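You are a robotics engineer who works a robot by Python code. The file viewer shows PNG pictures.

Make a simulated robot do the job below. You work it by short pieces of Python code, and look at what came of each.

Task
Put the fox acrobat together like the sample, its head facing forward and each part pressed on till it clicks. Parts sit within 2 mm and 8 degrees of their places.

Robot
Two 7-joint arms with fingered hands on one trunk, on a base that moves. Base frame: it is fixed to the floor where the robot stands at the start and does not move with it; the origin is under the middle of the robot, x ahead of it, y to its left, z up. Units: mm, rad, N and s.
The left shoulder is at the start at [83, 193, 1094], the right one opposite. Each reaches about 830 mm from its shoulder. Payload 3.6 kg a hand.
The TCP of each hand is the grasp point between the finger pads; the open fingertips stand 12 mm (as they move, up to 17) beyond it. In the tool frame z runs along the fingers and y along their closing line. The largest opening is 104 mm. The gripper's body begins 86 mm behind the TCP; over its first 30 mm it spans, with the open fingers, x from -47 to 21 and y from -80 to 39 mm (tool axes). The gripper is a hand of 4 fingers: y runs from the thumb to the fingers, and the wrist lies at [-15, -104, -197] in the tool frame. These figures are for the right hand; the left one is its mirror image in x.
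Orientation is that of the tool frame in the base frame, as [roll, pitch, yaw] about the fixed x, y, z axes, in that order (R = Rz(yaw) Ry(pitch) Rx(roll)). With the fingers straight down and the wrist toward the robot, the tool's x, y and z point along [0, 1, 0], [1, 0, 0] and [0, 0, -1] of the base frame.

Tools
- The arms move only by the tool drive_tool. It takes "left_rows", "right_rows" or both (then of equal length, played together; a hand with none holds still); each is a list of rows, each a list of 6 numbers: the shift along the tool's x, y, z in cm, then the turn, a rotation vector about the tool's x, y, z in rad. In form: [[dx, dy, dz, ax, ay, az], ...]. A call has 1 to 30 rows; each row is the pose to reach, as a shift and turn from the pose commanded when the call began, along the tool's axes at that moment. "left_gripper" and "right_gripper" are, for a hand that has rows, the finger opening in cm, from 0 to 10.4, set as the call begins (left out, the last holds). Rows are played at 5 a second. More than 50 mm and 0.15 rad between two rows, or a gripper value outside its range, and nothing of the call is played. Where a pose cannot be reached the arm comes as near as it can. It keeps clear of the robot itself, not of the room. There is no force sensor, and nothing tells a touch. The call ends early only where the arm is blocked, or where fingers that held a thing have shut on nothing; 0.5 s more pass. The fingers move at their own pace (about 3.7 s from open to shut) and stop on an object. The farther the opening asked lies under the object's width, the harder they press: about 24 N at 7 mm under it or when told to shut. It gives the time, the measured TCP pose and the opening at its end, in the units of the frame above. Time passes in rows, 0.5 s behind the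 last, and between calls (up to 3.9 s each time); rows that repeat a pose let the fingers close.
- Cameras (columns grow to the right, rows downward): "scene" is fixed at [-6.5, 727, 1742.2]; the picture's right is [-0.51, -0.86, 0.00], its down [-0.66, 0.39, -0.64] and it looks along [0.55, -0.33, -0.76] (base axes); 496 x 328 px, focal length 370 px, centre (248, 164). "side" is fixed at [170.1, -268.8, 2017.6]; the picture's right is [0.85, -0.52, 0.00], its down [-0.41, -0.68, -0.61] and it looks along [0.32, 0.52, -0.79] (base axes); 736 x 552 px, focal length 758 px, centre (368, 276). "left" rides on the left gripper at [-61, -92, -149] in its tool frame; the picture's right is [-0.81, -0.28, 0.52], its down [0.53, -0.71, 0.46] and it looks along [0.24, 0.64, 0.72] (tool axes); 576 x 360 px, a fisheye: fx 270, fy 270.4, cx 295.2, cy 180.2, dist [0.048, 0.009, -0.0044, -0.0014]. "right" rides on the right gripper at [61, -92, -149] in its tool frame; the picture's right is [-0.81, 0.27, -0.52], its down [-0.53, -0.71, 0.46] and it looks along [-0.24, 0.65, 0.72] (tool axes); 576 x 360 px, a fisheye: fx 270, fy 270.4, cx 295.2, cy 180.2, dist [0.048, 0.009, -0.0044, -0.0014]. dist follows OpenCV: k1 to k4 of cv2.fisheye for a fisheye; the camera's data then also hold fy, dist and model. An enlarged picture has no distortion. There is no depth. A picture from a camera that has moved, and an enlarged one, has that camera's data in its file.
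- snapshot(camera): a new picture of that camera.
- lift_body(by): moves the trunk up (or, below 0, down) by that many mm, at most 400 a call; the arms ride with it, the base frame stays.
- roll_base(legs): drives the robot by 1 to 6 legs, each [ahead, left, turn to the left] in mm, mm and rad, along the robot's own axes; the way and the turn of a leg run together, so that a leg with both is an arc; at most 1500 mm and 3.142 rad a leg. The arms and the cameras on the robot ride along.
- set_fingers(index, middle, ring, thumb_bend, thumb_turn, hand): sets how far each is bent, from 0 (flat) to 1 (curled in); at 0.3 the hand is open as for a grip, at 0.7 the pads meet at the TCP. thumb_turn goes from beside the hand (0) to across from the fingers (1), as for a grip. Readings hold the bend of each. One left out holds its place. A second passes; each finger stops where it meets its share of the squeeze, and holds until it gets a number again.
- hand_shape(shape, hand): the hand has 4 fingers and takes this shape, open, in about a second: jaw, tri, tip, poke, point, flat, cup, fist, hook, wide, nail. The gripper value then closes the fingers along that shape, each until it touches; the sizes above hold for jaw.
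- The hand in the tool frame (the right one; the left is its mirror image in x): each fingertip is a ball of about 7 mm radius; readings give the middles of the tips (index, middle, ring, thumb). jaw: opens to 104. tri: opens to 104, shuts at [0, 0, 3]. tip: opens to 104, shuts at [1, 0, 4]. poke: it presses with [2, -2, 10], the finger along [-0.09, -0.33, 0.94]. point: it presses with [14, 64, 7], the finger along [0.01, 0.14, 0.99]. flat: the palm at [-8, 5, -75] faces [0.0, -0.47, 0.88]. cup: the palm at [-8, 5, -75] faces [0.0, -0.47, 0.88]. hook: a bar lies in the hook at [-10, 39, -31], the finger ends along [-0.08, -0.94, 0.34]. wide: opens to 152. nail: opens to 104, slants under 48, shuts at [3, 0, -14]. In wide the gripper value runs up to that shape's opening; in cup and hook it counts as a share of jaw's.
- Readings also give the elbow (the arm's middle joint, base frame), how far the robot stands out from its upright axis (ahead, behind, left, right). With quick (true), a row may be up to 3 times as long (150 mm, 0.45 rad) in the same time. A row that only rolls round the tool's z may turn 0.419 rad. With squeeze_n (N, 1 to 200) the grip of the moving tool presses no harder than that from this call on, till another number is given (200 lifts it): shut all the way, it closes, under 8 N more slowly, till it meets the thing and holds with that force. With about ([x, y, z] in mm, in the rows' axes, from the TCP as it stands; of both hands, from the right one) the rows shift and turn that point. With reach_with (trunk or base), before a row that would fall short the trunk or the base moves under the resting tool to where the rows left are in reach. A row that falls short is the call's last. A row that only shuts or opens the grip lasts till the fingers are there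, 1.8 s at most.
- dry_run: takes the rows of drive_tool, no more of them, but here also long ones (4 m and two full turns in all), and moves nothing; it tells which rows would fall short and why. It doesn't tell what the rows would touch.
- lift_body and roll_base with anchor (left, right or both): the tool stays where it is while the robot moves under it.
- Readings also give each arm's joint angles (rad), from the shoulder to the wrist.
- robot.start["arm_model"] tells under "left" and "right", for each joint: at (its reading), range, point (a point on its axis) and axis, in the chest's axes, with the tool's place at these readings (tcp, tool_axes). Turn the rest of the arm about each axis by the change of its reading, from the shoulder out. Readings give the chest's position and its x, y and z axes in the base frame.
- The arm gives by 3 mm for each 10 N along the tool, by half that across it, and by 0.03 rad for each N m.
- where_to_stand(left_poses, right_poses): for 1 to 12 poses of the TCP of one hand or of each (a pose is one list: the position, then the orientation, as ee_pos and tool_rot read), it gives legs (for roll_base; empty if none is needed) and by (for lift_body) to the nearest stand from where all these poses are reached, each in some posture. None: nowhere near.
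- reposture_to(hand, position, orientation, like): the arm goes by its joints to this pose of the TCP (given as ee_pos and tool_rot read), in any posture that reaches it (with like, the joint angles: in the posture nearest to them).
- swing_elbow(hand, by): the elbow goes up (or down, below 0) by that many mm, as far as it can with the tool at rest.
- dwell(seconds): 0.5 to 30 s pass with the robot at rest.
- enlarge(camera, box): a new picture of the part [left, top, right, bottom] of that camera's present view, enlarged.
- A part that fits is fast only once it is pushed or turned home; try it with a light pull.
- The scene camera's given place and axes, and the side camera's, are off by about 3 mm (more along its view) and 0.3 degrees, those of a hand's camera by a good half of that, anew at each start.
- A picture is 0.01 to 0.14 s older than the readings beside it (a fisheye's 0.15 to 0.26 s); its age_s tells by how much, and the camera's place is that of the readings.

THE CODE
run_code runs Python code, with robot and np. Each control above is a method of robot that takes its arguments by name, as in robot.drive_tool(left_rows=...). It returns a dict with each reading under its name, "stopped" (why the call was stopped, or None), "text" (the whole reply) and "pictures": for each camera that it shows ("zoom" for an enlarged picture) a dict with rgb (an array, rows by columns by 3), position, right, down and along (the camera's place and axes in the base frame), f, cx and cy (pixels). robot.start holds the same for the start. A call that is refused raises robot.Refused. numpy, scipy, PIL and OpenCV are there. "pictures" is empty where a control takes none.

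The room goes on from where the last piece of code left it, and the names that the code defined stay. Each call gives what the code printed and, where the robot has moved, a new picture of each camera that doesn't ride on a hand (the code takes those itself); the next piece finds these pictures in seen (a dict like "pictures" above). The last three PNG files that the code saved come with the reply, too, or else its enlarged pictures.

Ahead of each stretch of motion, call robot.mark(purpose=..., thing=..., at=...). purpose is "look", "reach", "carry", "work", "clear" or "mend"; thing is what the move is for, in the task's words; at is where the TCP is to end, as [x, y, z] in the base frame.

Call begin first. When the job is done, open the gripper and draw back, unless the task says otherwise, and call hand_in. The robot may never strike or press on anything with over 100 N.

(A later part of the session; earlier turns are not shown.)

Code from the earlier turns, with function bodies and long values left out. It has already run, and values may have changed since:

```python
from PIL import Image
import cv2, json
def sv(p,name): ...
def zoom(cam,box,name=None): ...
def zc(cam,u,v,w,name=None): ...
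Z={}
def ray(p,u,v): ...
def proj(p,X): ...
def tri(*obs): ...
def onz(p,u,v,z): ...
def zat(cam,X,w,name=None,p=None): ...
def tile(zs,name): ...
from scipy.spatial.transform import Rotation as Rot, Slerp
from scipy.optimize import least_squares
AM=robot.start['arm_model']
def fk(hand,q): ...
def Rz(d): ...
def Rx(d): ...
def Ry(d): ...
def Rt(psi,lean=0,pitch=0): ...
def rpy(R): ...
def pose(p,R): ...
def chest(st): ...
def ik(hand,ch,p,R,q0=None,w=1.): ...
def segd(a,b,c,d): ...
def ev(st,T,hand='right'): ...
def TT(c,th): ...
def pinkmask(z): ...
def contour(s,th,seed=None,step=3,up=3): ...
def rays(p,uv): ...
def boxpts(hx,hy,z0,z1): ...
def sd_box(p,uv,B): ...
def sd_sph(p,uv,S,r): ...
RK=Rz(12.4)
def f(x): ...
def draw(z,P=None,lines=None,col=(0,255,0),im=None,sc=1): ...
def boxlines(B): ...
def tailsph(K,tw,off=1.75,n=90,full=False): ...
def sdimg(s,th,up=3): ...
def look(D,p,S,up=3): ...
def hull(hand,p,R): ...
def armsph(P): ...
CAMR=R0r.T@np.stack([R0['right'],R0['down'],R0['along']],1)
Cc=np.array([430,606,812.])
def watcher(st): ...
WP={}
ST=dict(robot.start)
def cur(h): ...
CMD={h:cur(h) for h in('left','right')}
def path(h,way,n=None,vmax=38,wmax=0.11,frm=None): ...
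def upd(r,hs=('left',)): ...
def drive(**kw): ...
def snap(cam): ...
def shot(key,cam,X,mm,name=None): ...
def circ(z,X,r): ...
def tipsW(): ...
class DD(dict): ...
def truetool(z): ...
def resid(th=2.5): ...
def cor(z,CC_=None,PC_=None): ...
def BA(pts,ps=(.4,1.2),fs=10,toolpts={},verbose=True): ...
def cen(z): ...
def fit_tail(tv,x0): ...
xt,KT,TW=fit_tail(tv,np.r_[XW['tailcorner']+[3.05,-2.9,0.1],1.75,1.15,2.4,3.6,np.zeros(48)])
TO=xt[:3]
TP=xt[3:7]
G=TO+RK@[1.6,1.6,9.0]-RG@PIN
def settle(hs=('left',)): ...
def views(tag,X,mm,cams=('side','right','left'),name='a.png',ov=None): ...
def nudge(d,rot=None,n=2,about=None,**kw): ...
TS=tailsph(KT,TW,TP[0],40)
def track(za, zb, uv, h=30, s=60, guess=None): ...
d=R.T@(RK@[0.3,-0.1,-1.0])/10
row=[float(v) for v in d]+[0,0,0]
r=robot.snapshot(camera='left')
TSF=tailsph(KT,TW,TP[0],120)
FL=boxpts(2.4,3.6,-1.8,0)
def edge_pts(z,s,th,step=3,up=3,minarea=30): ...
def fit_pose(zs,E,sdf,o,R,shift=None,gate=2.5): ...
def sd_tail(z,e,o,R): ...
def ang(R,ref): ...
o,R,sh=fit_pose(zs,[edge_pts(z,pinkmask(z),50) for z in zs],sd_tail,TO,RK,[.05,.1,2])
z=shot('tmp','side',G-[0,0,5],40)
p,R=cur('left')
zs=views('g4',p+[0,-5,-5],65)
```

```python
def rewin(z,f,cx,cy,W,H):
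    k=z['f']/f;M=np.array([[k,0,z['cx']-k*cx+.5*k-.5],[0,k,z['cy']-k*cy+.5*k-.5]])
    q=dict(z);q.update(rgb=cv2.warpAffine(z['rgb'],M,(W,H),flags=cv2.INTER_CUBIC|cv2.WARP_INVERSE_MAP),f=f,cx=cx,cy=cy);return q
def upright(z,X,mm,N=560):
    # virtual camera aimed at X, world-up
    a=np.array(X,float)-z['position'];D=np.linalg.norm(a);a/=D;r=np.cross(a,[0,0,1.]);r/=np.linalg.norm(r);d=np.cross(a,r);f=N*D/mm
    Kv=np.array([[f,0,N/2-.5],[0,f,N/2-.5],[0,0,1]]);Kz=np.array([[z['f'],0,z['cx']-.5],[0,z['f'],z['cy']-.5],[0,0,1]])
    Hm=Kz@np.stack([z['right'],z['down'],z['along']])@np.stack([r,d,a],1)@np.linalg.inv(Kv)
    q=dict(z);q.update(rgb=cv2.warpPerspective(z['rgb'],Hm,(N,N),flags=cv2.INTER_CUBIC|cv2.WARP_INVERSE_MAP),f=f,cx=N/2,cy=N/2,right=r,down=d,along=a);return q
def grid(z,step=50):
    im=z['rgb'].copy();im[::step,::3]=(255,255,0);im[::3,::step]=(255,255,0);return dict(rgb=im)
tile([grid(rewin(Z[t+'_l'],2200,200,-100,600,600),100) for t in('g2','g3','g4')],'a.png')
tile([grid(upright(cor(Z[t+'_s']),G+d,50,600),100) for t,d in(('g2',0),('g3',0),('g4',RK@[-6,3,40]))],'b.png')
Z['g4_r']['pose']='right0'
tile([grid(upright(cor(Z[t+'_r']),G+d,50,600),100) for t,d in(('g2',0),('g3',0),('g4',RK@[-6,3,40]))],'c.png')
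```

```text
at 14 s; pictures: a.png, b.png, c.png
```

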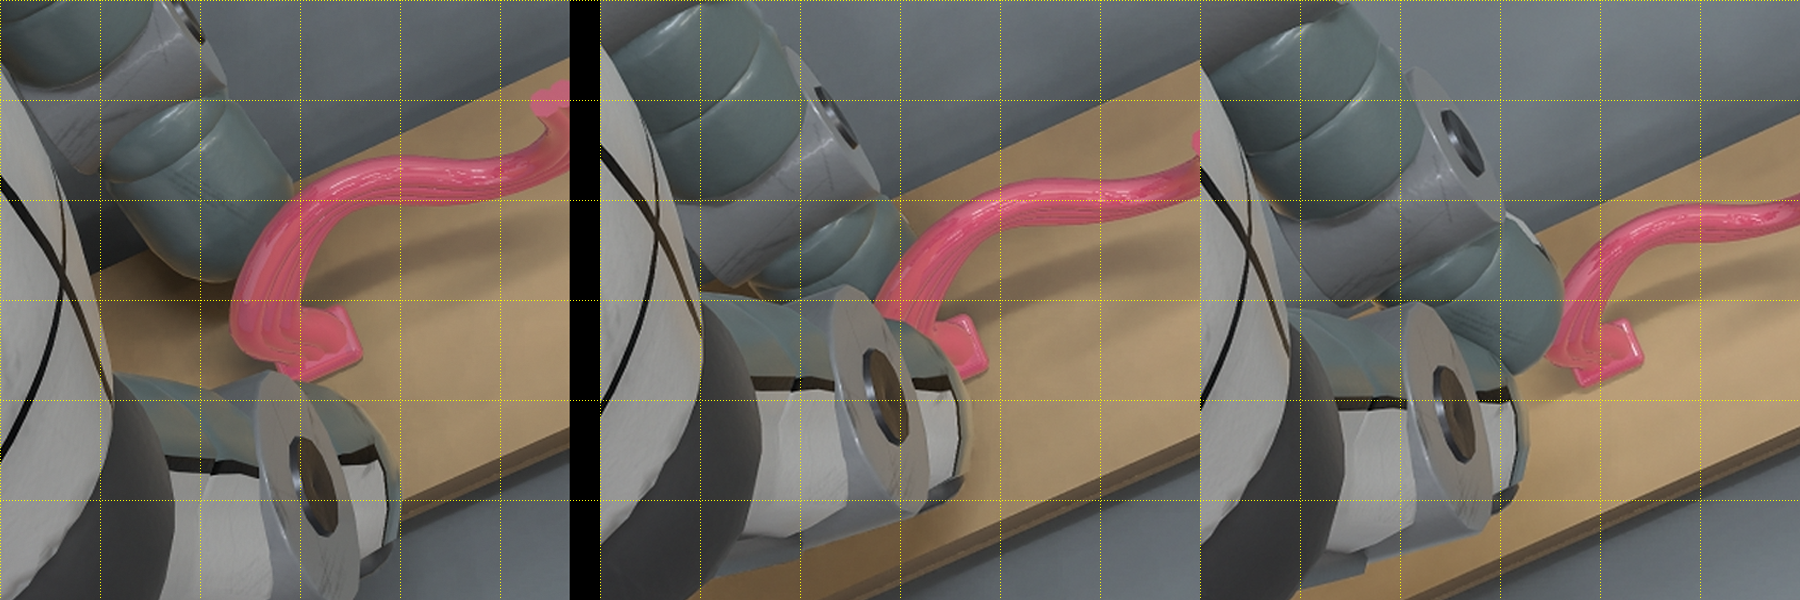

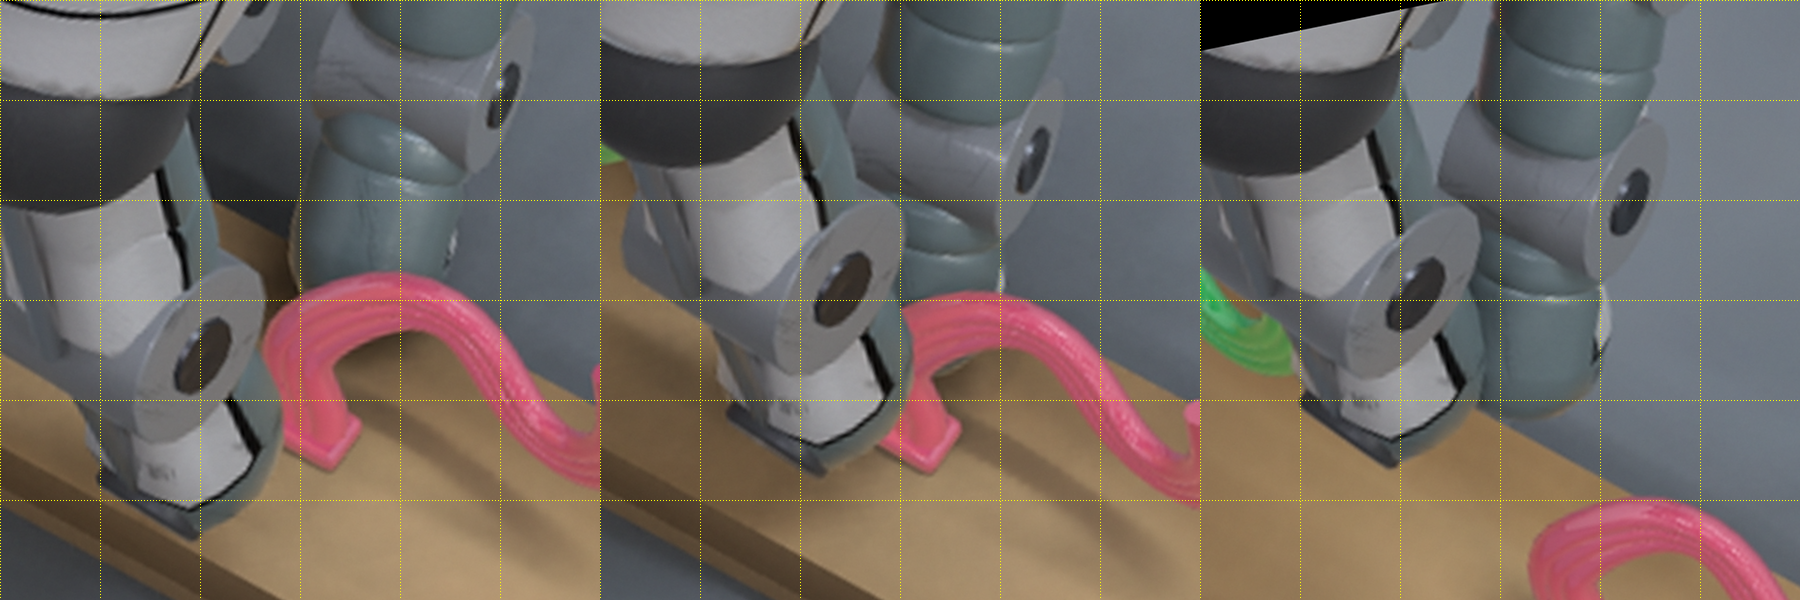

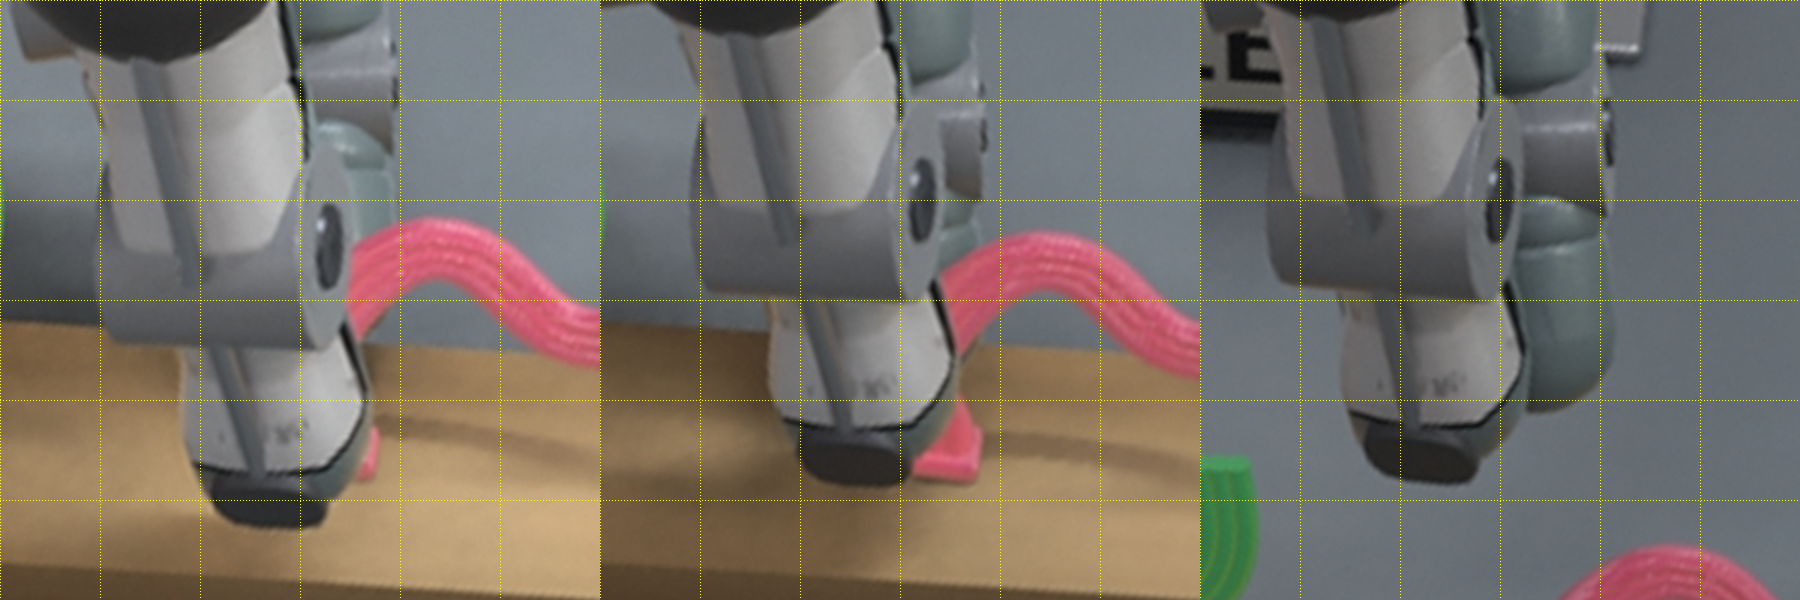

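```python
U={t+s:upright(cor(Z[t+'_'+s]),G+d,50,600) for t,d in(('g1',0),('g2',0),('g3',0),('g4',RK@[-6,3,40])) for s in 'sr'}
for t in('g1','g2','g3','g4'): U[t+'l']=rewin(cor(Z[t+'_l']),2200,200,-100,600,600)
def show(n,X,t):
    p,R=Z[t+'_s']['L'];print(t,n,'fig',RK.T@(X[0]-TO),'tool',R.T@(X[0]-p),X[1][0])
show('nail',tri((U['g2s'],197,540),(U['g2r'],318,527)),'g2')
show('nail',tri((U['g3s'],822-600,476),(U['g3r'],900-600-7,486)),'g3')
show('nail',tri((U['g4s'],195,468),(U['g4r'],270,484)),'g4')
show('thdisc',tri((U['g2s'],203,356),(U['g2r'],329,246)),'g2')
show('thdisc',tri((U['g3s'],244,290),(U['g3r'],322-7,200)),'g3')
show('thdisc',tri((U['g4s'],216,294),(U['g4r'],299,200)),'g4')
show('ixball',tri((U['g4s'],342,352),(U['g4r'],343,340)),'g4')
show('ixdisc',tri((U['g4s'],430,203),(U['g4r'],410,132)),'g4')
show('ixdisc',tri((U['g2s'],504,95),(U['g2r'],396,72)),'g2')
show('ixdisc',tri((U['g3s'],433,161),(U['g3r'],384-7,120)),'g3')
tile([grid(U['g1'+s],100) for s in 'srl'],'a.png')
zs=[cor(Z['g4_'+s]) for s in 'srl']
o,R,sh=fit_pose(zs,[edge_pts(z,pinkmask(z),50) for z in zs],sd_tail,TO,RK,[.05,.5,2])
print(RK.T@(o-TO),ang(R,RK));print(CMD['left'][0])
```

```text
g2 nail fig [-18.73  -0.52   7.72] tool [ -2.07 -18.81  12.88] [0.01 0.03 0.02]
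g3 nail fig [-10.8    2.12   4.55] tool [  0.72 -11.52  13.24] [-0.01 -0.1  -0.04]
g4 nail fig [-17.78   6.94  45.31] tool [  2.27 -12.28  10.84] [0.   0.04 0.02]
g2 thdisc fig [-18.67  -1.29  38.23] tool [ -9.   -26.48 -15.84] [0.01 0.08 0.04]
g3 thdisc fig [-9.97  0.39 35.23] tool [ -7.24 -18.47 -15.63] [-0.01 -0.12 -0.06]
g4 thdisc fig [-18.03   4.53  75.44] tool [ -6.17 -20.15 -17.09] [0.   0.06 0.03]
g4 ixball fig [-3.33  1.9  48.98] tool [-4.21  0.76  4.86] [-0.03 -0.33 -0.16]
g4 ixdisc fig [ 3.63 -2.58 66.24] tool [-12.47   3.12 -12.25] [0.01 0.08 0.04]
g2 ixdisc fig [25.27 -3.26 19.74] tool [-9.63 20.7  -8.79] [0.01 0.12 0.06]
g3 ixdisc fig [15.07 -2.51 22.86] tool [-8.93  8.88 -9.48] [0.   0.04 0.02]
fit rms 0.079 [246, 161, 206] shifts [-0.01 -0.    0.85 -0.5   0.2  -0.74]
[ 0.26  0.32 -1.22] [ 0.96 -4.28 -0.14]
[672.27 232.27 865.01]
at 14 s; pictures: a.png
```

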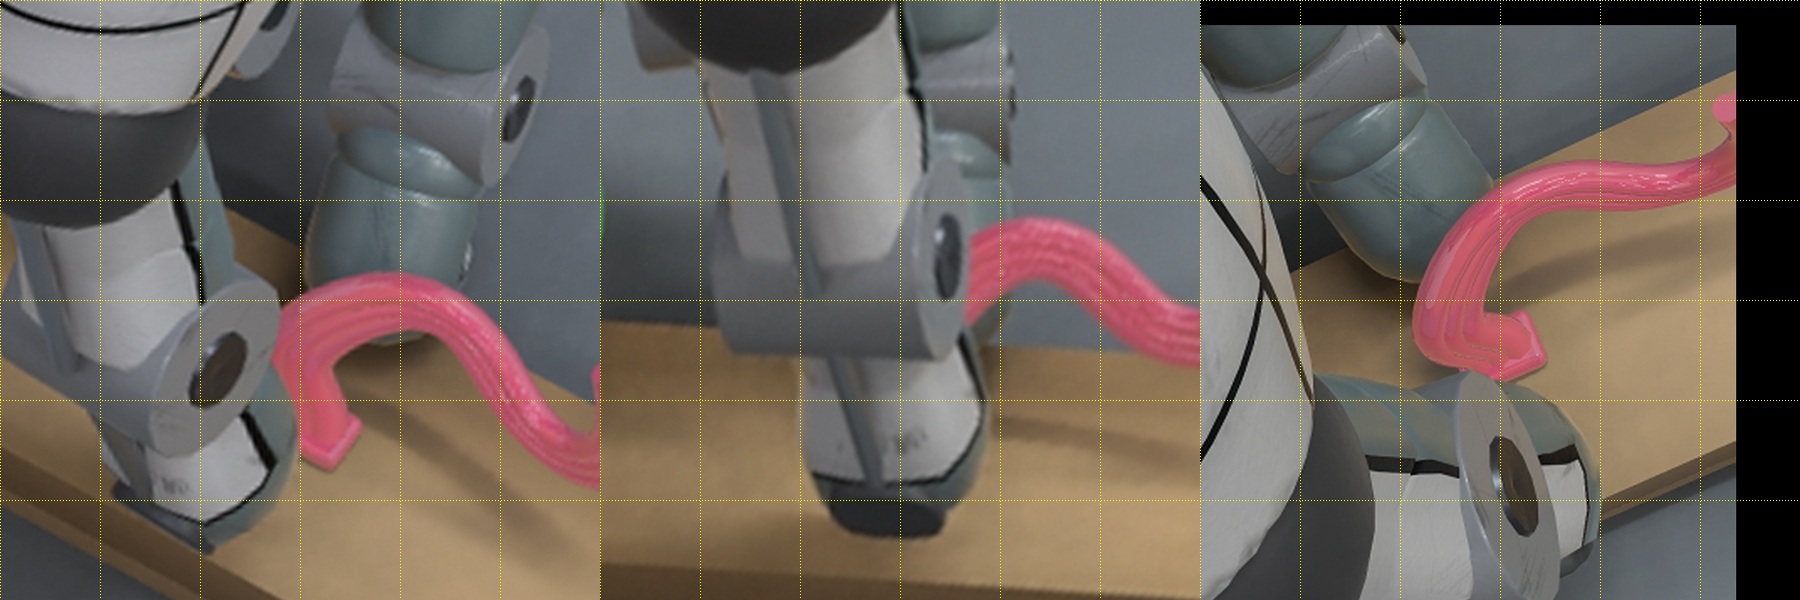

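```python
def go(way,n=None,**kw): return drive(left_rows=path('left',way,n=n,frm=CMD['left']),**kw)
G2=np.array([679.4,228.0,825.0]);RC=CMD['left'][1]
robot.mark(purpose='mend',thing='pink tail',at=[float(v) for v in G2])
go([(G2+RK@[2,4,26],RC),(G2+RK@[2,2,12],RC),(G2,RC)],n=9,left_gripper=1.0,squeeze_n=12);settle()
def uviews(tag,X,mm,cams='srl',name='a.png',ov=None,g=100):
    full={'s':'side','c':'scene','l':'left','r':'right'}
    zs=[shot(tag+'_'+c,full[c],X,mm*(1.6 if c in 'sc' else 1.25)) for c in cams]
    for c,z in zip(cams,zs): U[tag+c]=upright(cor(z),X,mm,600)
    ims=[dict(rgb=ov(U[tag+c])) if ov else U[tag+c] for c in cams]
    tile([grid(i,g) if g else i for i in ims],name)
uviews('g5',G,50);tile([grid(rewin(Z['g5_l'],2200,200,-100,600,600),100)],'b.png')
```

```text
left t 16.3 pos [680.1 228.6 825.1] meas-cmd [0.7 0.6 0.1] [ 0.05 -0.17 -0.17] open 7.1 q [-0.939, 2.491, 1.243, 1.1, 1.628, -0.913, 0.785] tips [[-0.3, 12.3, 5.1], [9.0, -4.4, -47.7], [24.9, -7.2, -55.3], [-0.6, -13.3, 3.3]] bend [0.64, 0.93, 0.95, 0.67, 1.0]
left t 16.8 pos [680.2 228.4 825.3] meas-cmd [0.8 0.4 0.3] [ 0.05 -0.17 -0.17] open 7.1 q [-0.939, 2.491, 1.243, 1.1, 1.628, -0.911, 0.785] tips [[-0.3, 12.3, 5.1], [9.0, -4.4, -47.7], [24.9, -7.2, -55.3], [-0.6, -13.3, 3.3]] bend [0.64, 0.93, 0.95, 0.67, 1.0]
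at 17 s; pictures: scene, side, a.png, b.png
```

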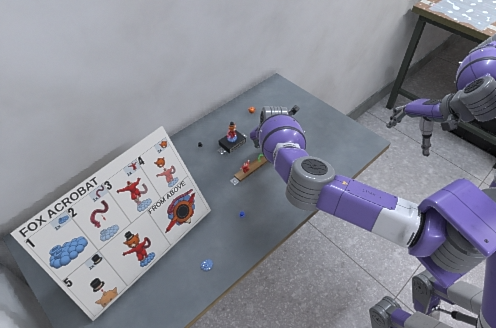

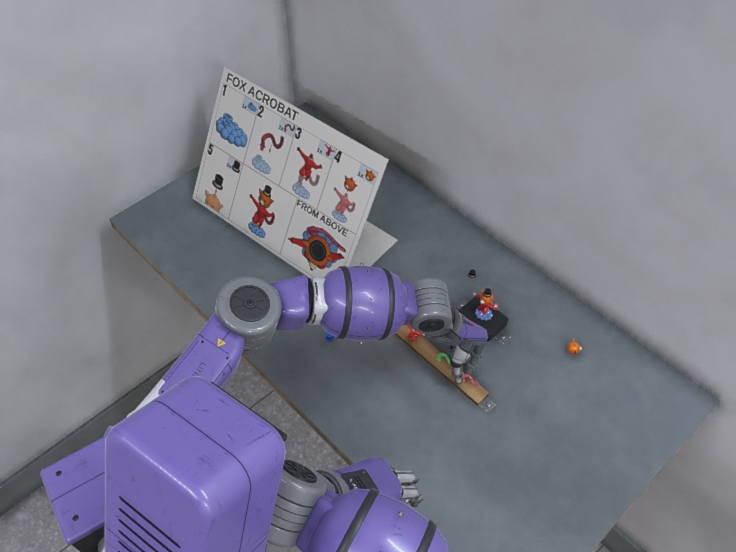

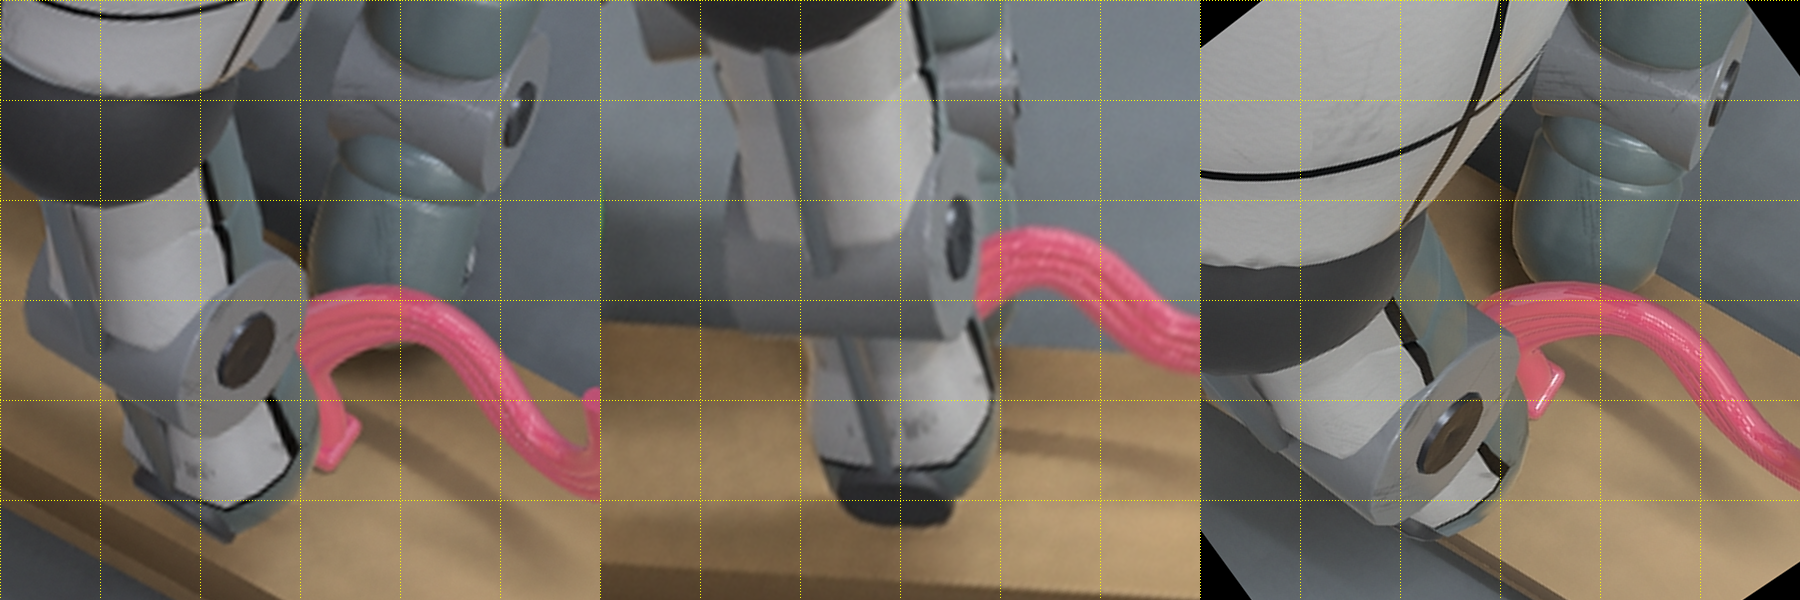

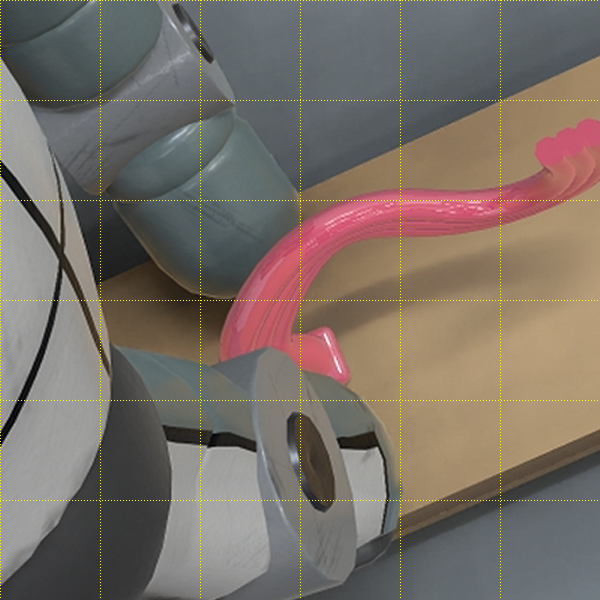

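```python
drive(left_rows=[[0,0,0,0,0,0]],left_gripper=0,squeeze_n=5);settle()
uviews('g6',G,50);tile([grid(rewin(Z['g6_l'],2200,200,-100,600,600),100)],'b.png')
zs=[cor(Z['g6_'+s]) for s in 'srl']
o,R,sh=fit_pose(zs,[edge_pts(z,pinkmask(z),50) for z in zs],sd_tail,TO,RK@Ry(-3),[.05,.5,2])
print(RK.T@(o-TO),ang(R,RK))
```

```text
left t 17.9 pos [681.  228.2 825.6] meas-cmd [1.6 0.2 0.6] [ 0.05 -0.17 -0.17] open 0.2 q [-0.939, 2.492, 1.243, 1.098, 1.628, -0.911, 0.785] tips [[-1.9, 5.1, 4.0], [8.7, -2.7, -51.2], [24.6, -7.5, -60.1], [-0.7, -8.6, 3.3]] bend [0.66, 0.96, 0.98, 0.69, 1.0]
left t 18.4 pos [681.1 228.2 825.6] meas-cmd [1.7 0.2 0.6] [ 0.05 -0.17 -0.17] open 0.2 q [-0.941, 2.492, 1.243, 1.098, 1.628, -0.911, 0.785] tips [[-1.9, 5.1, 4.0], [8.8, -3.6, -56.0], [25.1, -5.9, -63.5], [0.1, -9.4, 3.1]] bend [0.67, 0.99, 1.0, 0.69, 1.0]
fit rms 0.066 [217, 101, 197] shifts [-0.    0.    0.73 -0.34  0.08  0.27]
[ 0.03  0.35 -0.99] [-0.45 -5.82 -0.32]
at 18 s; pictures: scene, side, a.png, b.png
```

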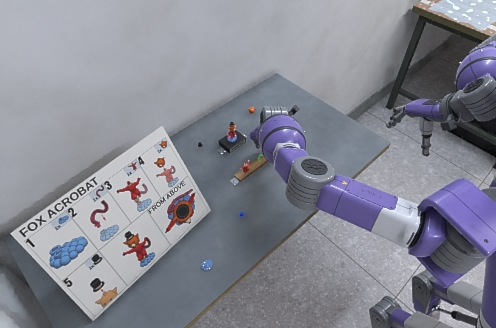

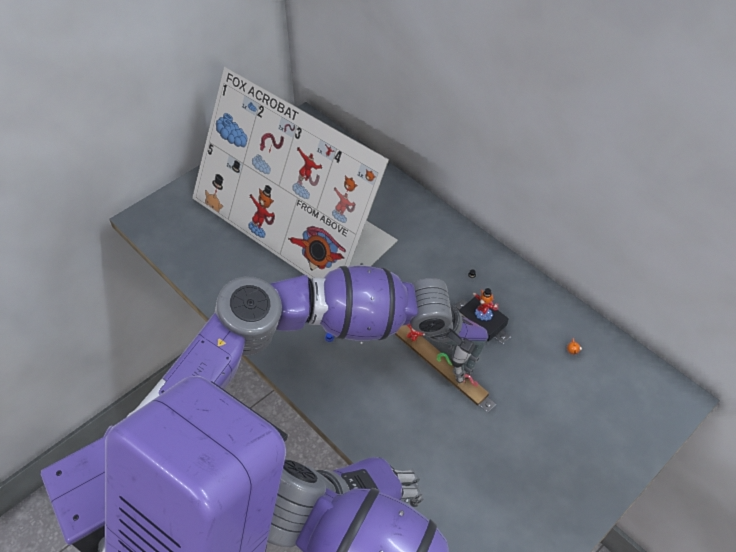

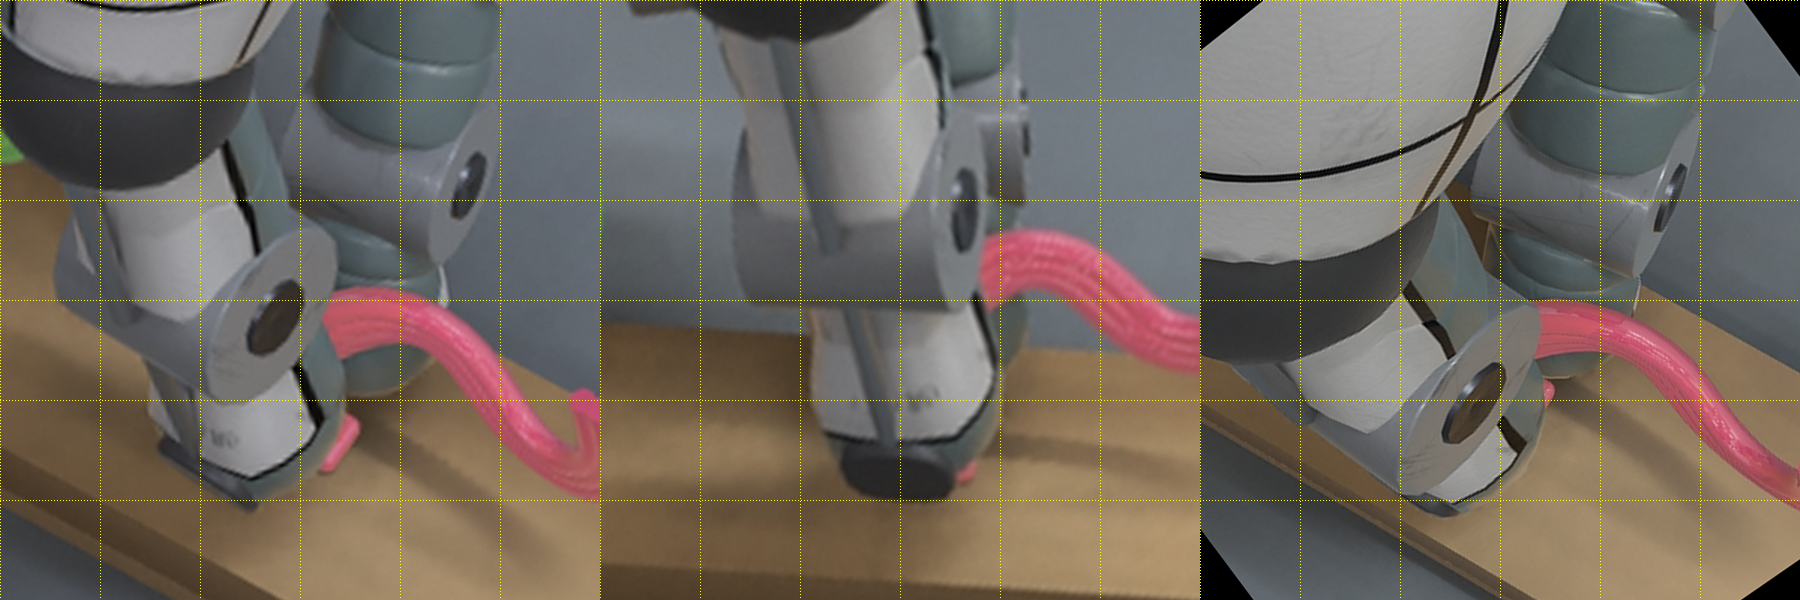

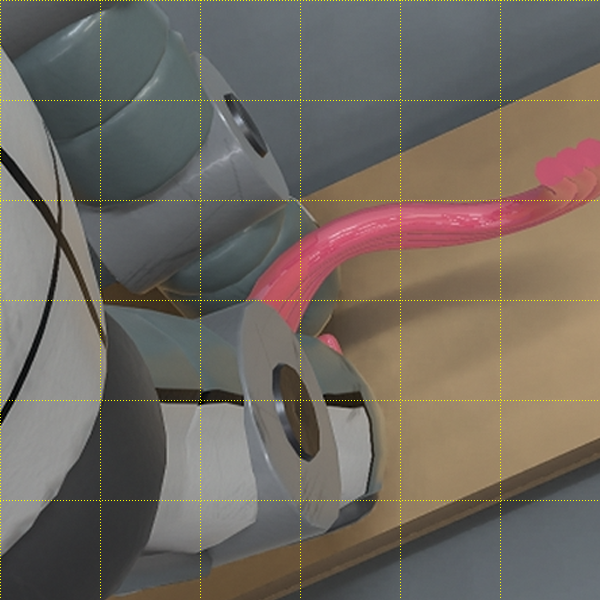

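```python
robot.mark(purpose='carry',thing='pink tail',at=[436.,611.,824.])
p=CMD['left'][0]
go([(p+RK@[.9,0,.6],RC),(p+RK@[1.2,0,4.5],RC)],n=4);settle()
uviews('g7',G,50)
zs=[cor(Z['g7_'+s]) for s in 'srl']
```

```text
left t 19.7 pos [680.8 228.5 830.8] meas-cmd [0.23 0.24 1.3 ] [ 0.05 -0.17 -0.17] open 0.2 q [-0.932, 2.492, 1.244, 1.096, 1.632, -0.92, 0.782] tips [[-1.9, 5.1, 4.0], [8.7, -1.7, -56.5], [24.8, -5.0, -64.2], [0.1, -9.4, 3.1]] bend [0.67, 0.99, 1.0, 0.69, 1.0]
left t 20.2 pos [680.9 228.6 830.9] meas-cmd [0.33 0.34 1.4 ] [ 0.05 -0.17 -0.17] open 0.2 q [-0.932, 2.494, 1.244, 1.096, 1.634, -0.92, 0.782] tips [[-1.6, 3.7, 4.2], [8.5, -3.8, -53.9], [24.7, -6.1, -60.9], [-1.3, -9.6, 3.1]] bend [0.67, 0.98, 0.99, 0.69, 1.0]
at 20 s; pictures: scene, side, a.png
```

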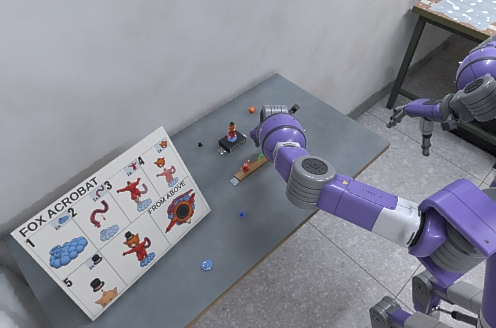

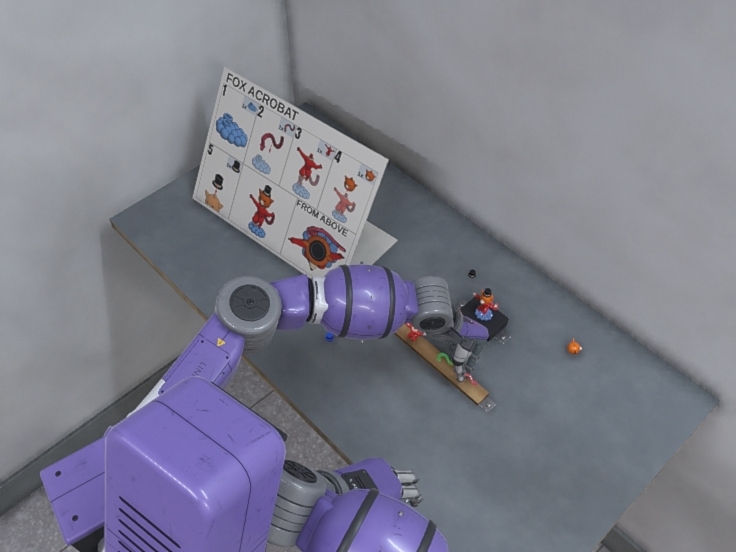

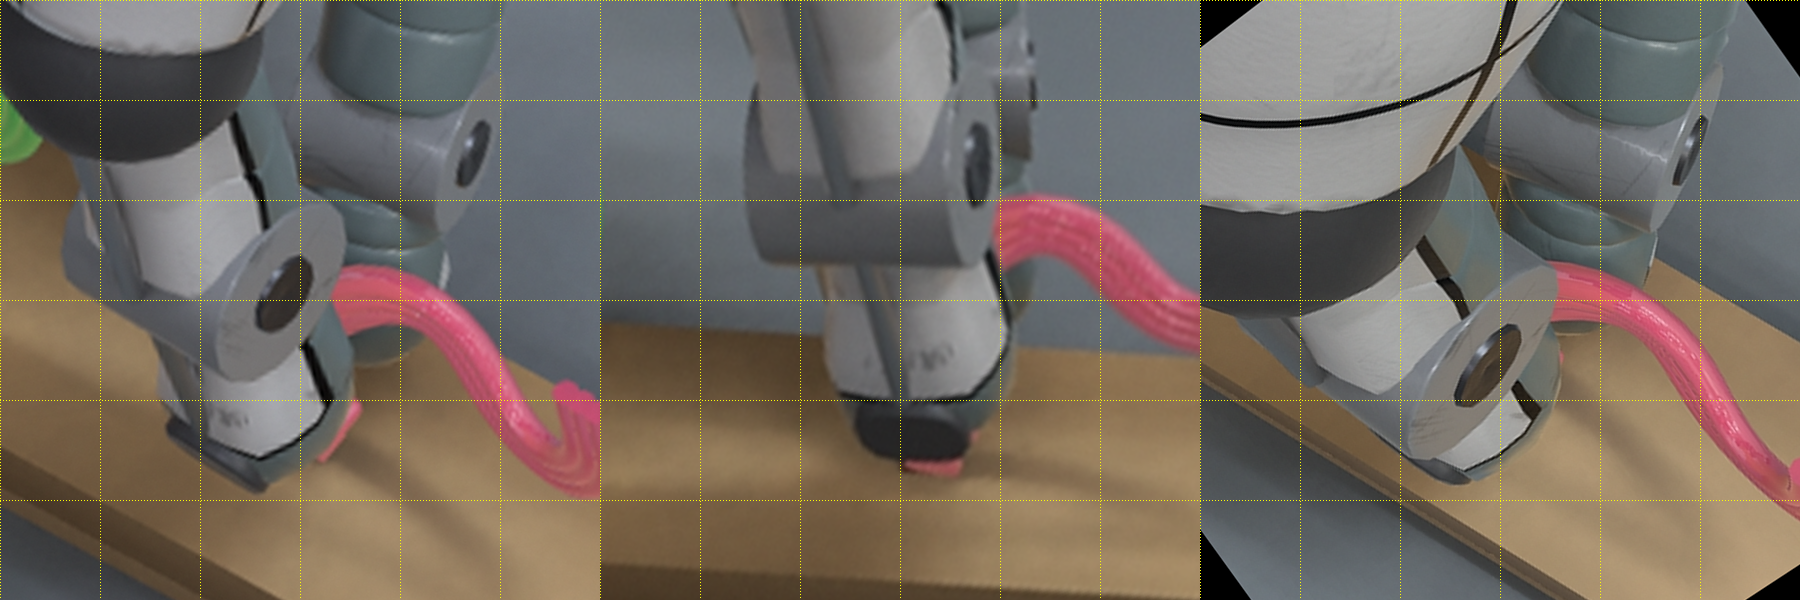

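```python
p=CMD['left'][0]
go([(p+RK@[0,0,6],RC),(p+RK@[-25,5,24],RC)],n=6);settle()
X=cur('left')[0]+RK@[0,-10,-6]
uviews('g8',X,56,g=0)
def fit_tail_views(tag,cams,o,R,shift,name='b.png',gate=2.5):
    zs=[cor(Z[tag+'_'+s]) for s in cams]
    o,R,sh=fit_pose(zs,[edge_pts(z,pinkmask(z),50) for z in zs],sd_tail,o,R,shift,gate)
    tile([dict(rgb=draw(U[tag+c],TS@R.T+o+s[0]*z['right']+s[1]*z['down'],boxlines(TEN@R.T+o+s[0]*z['right']+s[1]*z['down']))) for c,z,s in zip(cams,zs,sh)],name)
    return o,R,sh
TEN=boxpts(1.3,2.3,-6.6,-1.8)
def sd_tail(z,e,o,R): return np.minimum(np.minimum(sd_sph(z,e,TSF@R.T+o,TP[1]),sd_box(z,e,FL@R.T+o)),sd_box(z,e,TEN@R.T+o))
o,R,sh=fit_tail_views('g8','srl',TO+RK@[-24,5,28],RK@Ry(-8),[.05,.5,2],gate=4);print(o,ang(R,RK))
```

```text
left t 21.6 pos [655.6 227.5 853.9] meas-cmd [ 0.52 -0.27  0.4 ] [ 0.07 -0.23 -0.21] open 0.2 q [-0.85, 2.402, 1.215, 1.286, 1.588, -0.949, 0.887] tips [[-1.6, 3.7, 4.2], [8.5, -3.8, -53.9], [24.7, -6.1, -60.9], [-2.0, -10.7, 3.3]] bend [0.67, 0.98, 0.99, 0.69, 1.0]
left t 22.1 pos [655.8 227.4 854. ] meas-cmd [ 0.72 -0.37  0.5 ] [ 0.05 -0.17 -0.17] open 0.2 q [-0.85, 2.403, 1.216, 1.283, 1.592, -0.949, 0.883] tips [[-1.6, 3.7, 4.2], [8.5, -3.8, -53.9], [24.7, -6.1, -60.9], [-2.0, -10.7, 3.3]] bend [0.67, 0.98, 0.99, 0.69, 1.0]
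fit rms 0.075 [205, 112, 177] shifts [-0.    0.    0.58 -0.29 -0.63 -1.05]
[650.52 224.5  841.24] [-1.84 -4.43 -5.59]
at 22 s; pictures: scene, side, a.png, b.png
```

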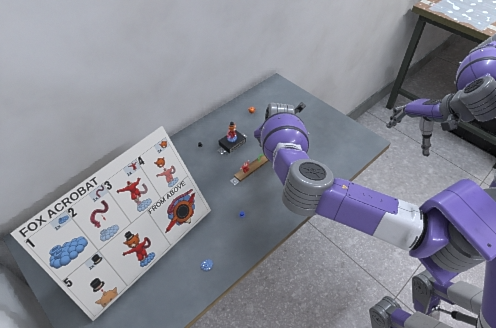

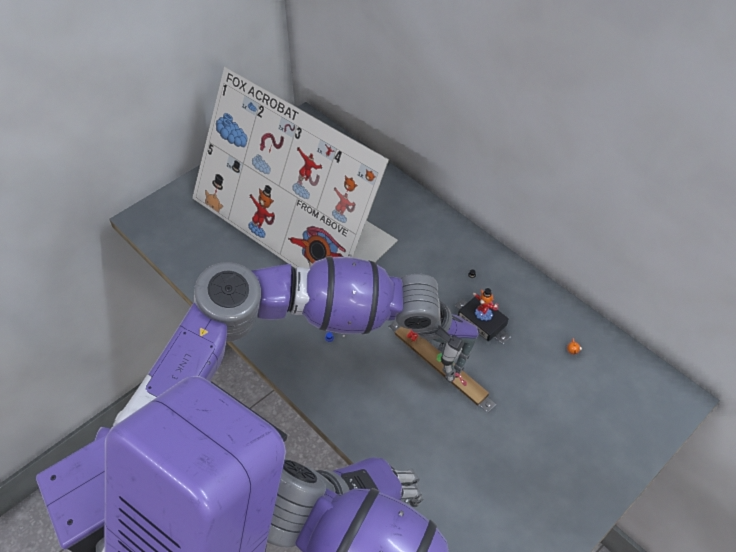

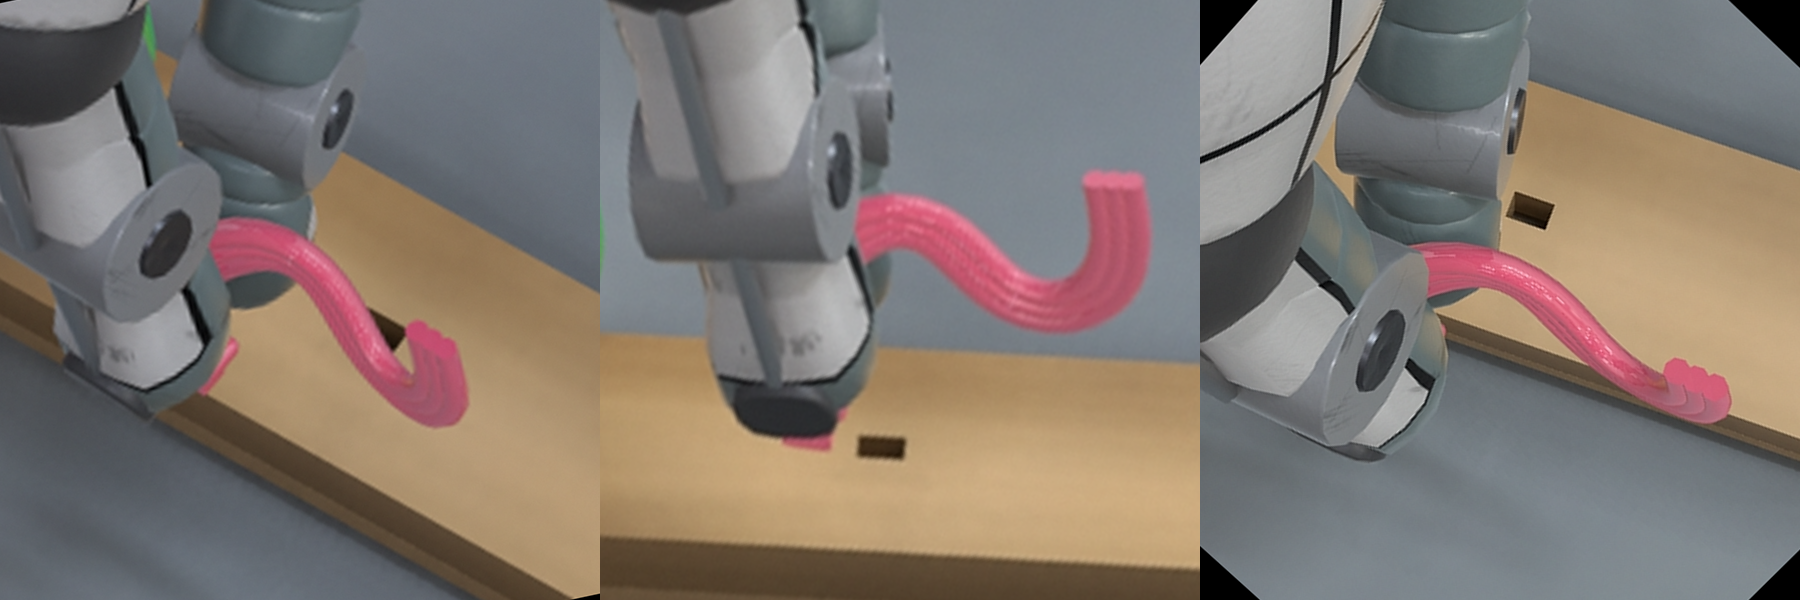

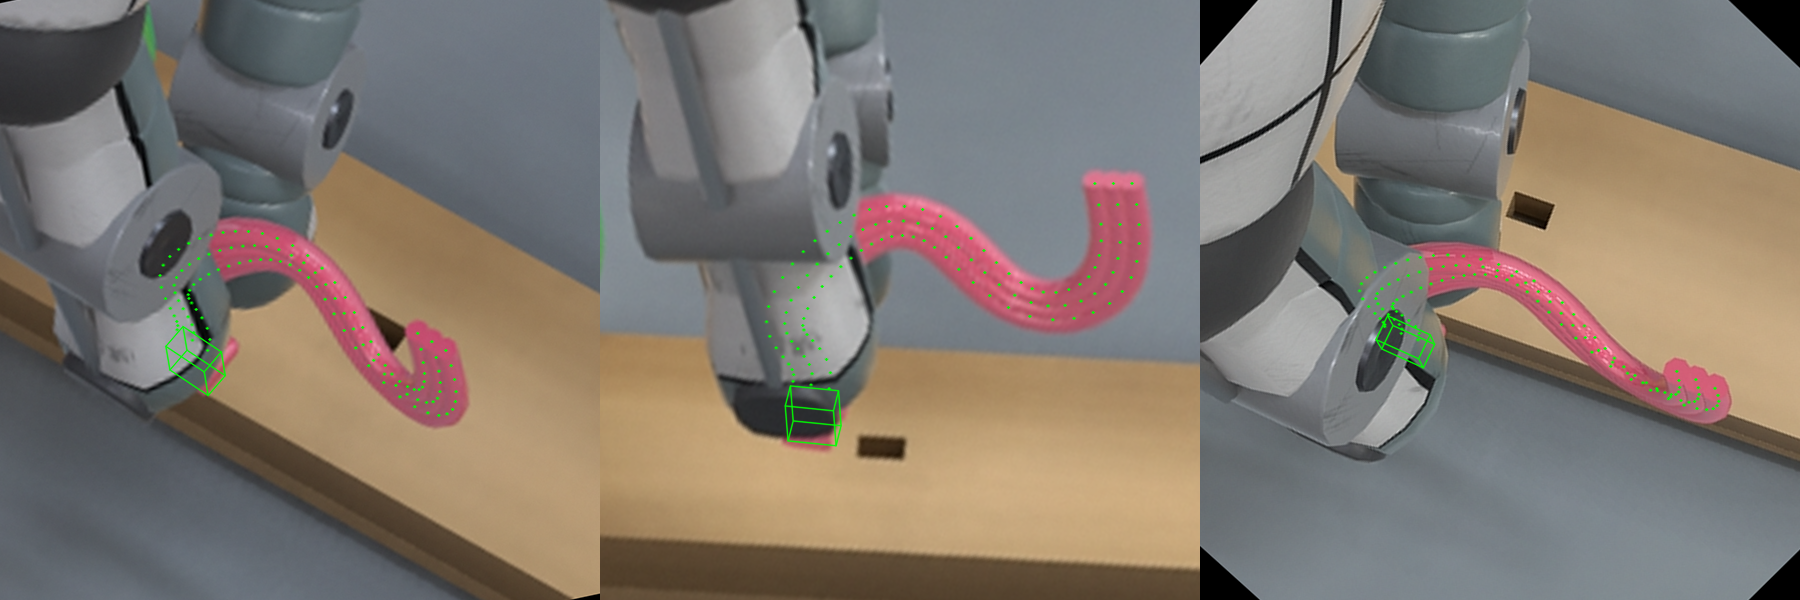

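```python
p,Rh=CMD['left'];TH=(Rh.T@(o-p),Rh.T@R);print(TH[0])
RB=Rz(19);RP=RB@TH[1].T
LT={'bodypick':([650,346,838],Rt(22,0,0)),'mid':([570,450,880],Rt(20,0,0)),'mid2':([500,550,860],RP),'tailput':([437,612,823],RP),'bodyput':([428,600,837],Rt(29,0,0))}
def watcher(st,waz=15,el0=17,q0=None,az0=19):
    ch=chest(st);LS=[];LR=[];q=ST['left_joint angles']
    for k,(p,R) in LT.items():
        q,e,m,P=ik('left',ch,p,R,q,3.)
        if e>1: print('left short',k,e)
        for a,b in(hull('left',np.array(p),R),armsph(P)): LS.append(a);LR.append(b)
    LS=np.vstack(LS);LR=np.concatenate(LR);rg=np.array(AM['right']['range']);mid=rg.mean(1);hw=(rg[:,1]-rg[:,0])/2
    tors=np.array([ch[0]+ch[1]@[0,0,h] for h in(80,0,-80,-160,-240,-320)])
    def f(q,show=False):
        t,M,P=fk('right',q);t=ch[1]@t+ch[0];M=ch[1]@M;P=P@ch[1].T+ch[0]
        c=t+M@[61,-92,-149];v=Cc-c;D=np.linalg.norm(v);l=(M@CAMR).T@v/D
        th=np.arccos(l[2]);uv=np.array([295,180])+270*th*(1+.048*th**2)*l[:2]/np.linalg.norm(l[:2])
        a,ra=hull('right',t,M);b,rb=armsph(P);S=np.vstack([a,b[2:]]);r=np.r_[ra,rb[2:]]
        dl=(np.linalg.norm(S[:,None]-LS[None],axis=2)-r[:,None]-LR[None]).min(1)
        dt=np.maximum(S[:,2]-800,457.5-S[:,:2]@[.976,.217])-r
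        db=(np.linalg.norm(S[:,None]-tors[None],axis=2)-r[:,None]-125).min(1)
        az=np.degrees(np.arctan2(v[1],v[0]));el=np.degrees(np.arcsin(-v[2]/D))
        if show: print(st,'q',q,'cam',c.round(),'D %.0f az %.0f el %.0f'%(D,az,el),'uv',uv.round(),'clear %.0f %.0f %.0f'%(dl.min(),dt.min(),db.min()),'tcp',t.round(),'elbow',P[3].round());return t,M,q
        return np.r_[(D-220)/60,(az-az0)/waz,(el-el0)/3,np.maximum([uv[0]-265,110-uv[0],55-uv[1],uv[1]-230],0)/8,np.maximum(50-dl,0)/8,np.maximum(45-dt,0)/8,np.maximum(25-db,0)/8,np.maximum(np.abs(q-mid)-hw+.15,0)*20,.3*(q-AM['right']['at'])]
    s=least_squares(f,np.array(AM['right']['at'] if q0 is None else q0));return f(s.x,True)
for st in[(0,0,0),(0,100,0),(0,180,0),(-40,180,0)]:
    for waz in(15,6): WP[st,waz]=watcher(st,waz,20)
```

```text
[ 0.62 -1.85 13.34]
(0, 0, 0) q [ 1.69 -0.29 -1.58  1.45 -2.72  0.72 -2.05] cam [265. 279. 952.] D 393 az 63 el 21 uv [265. 142.] clear 57 44 33 tcp [363. 392. 843.] elbow [342. -76. 966.]
(0, 0, 0) q [ 1.83 -0.34 -1.7   1.65 -2.74  1.08 -1.66] cam [204. 284. 971.] D 424 az 55 el 22 uv [266. 113.] clear 47 41 25 tcp [313. 366. 846.] elbow [ 350.  -62. 1003.]
(0, 100, 0) q [ 2.06 -0.28 -1.86  1.83 -2.72  1.52 -1.46] cam [233. 345. 941.] D 351 az 53 el 21 uv [169.  55.] clear 49 43 24 tcp [388. 356. 840.] elbow [ 372.   19. 1060.]
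(0, 100, 0) q [ 2.   -0.3  -1.82  1.77 -2.75  1.18 -1.56] cam [206. 356. 952.] D 363 az 48 el 23 uv [265. 121.] clear 45 37 24 tcp [336. 422. 838.] elbow [ 366.   26. 1045.]
(0, 180, 0) q [ 1.62 -0.27 -1.92  1.77 -2.72  1.24 -0.04] cam [246. 425. 914.] D 278 az 44 el 22 uv [109.  53.] clear 89 44 37 tcp [252. 496. 743.] elbow [330.  96. 940.]
(0, 180, 0) q [ 2.06 -0.3  -1.96  1.99 -2.75  1.84 -1.11] cam [206. 402. 927.] D 324 az 42 el 21 uv [143.  74.] clear 45 41 22 tcp [366. 383. 834.] elbow [ 369.  105. 1058.]
left short bodypick 12.424342460830275
(-40, 180, 0) q [ 1.61 -0.27 -1.87  1.66 -2.72  1.21 -0.1 ] cam [238. 437. 911.] D 274 az 41 el 21 uv [109.  54.] clear 66 44 37 tcp [250. 507. 739.] elbow [289.  96. 937.]
left short bodypick 12.424342460830275
(-40, 180, 0) q [ 2.14 -0.25 -1.96  1.97 -2.75  1.55 -1.33] cam [177. 392. 928.] D 351 az 40 el 19 uv [220.  89.] clear 43 40 23 tcp [337. 406. 835.] elbow [ 336.   91. 1083.]
at 22 s; pictures: none, as the robot has not moved
```

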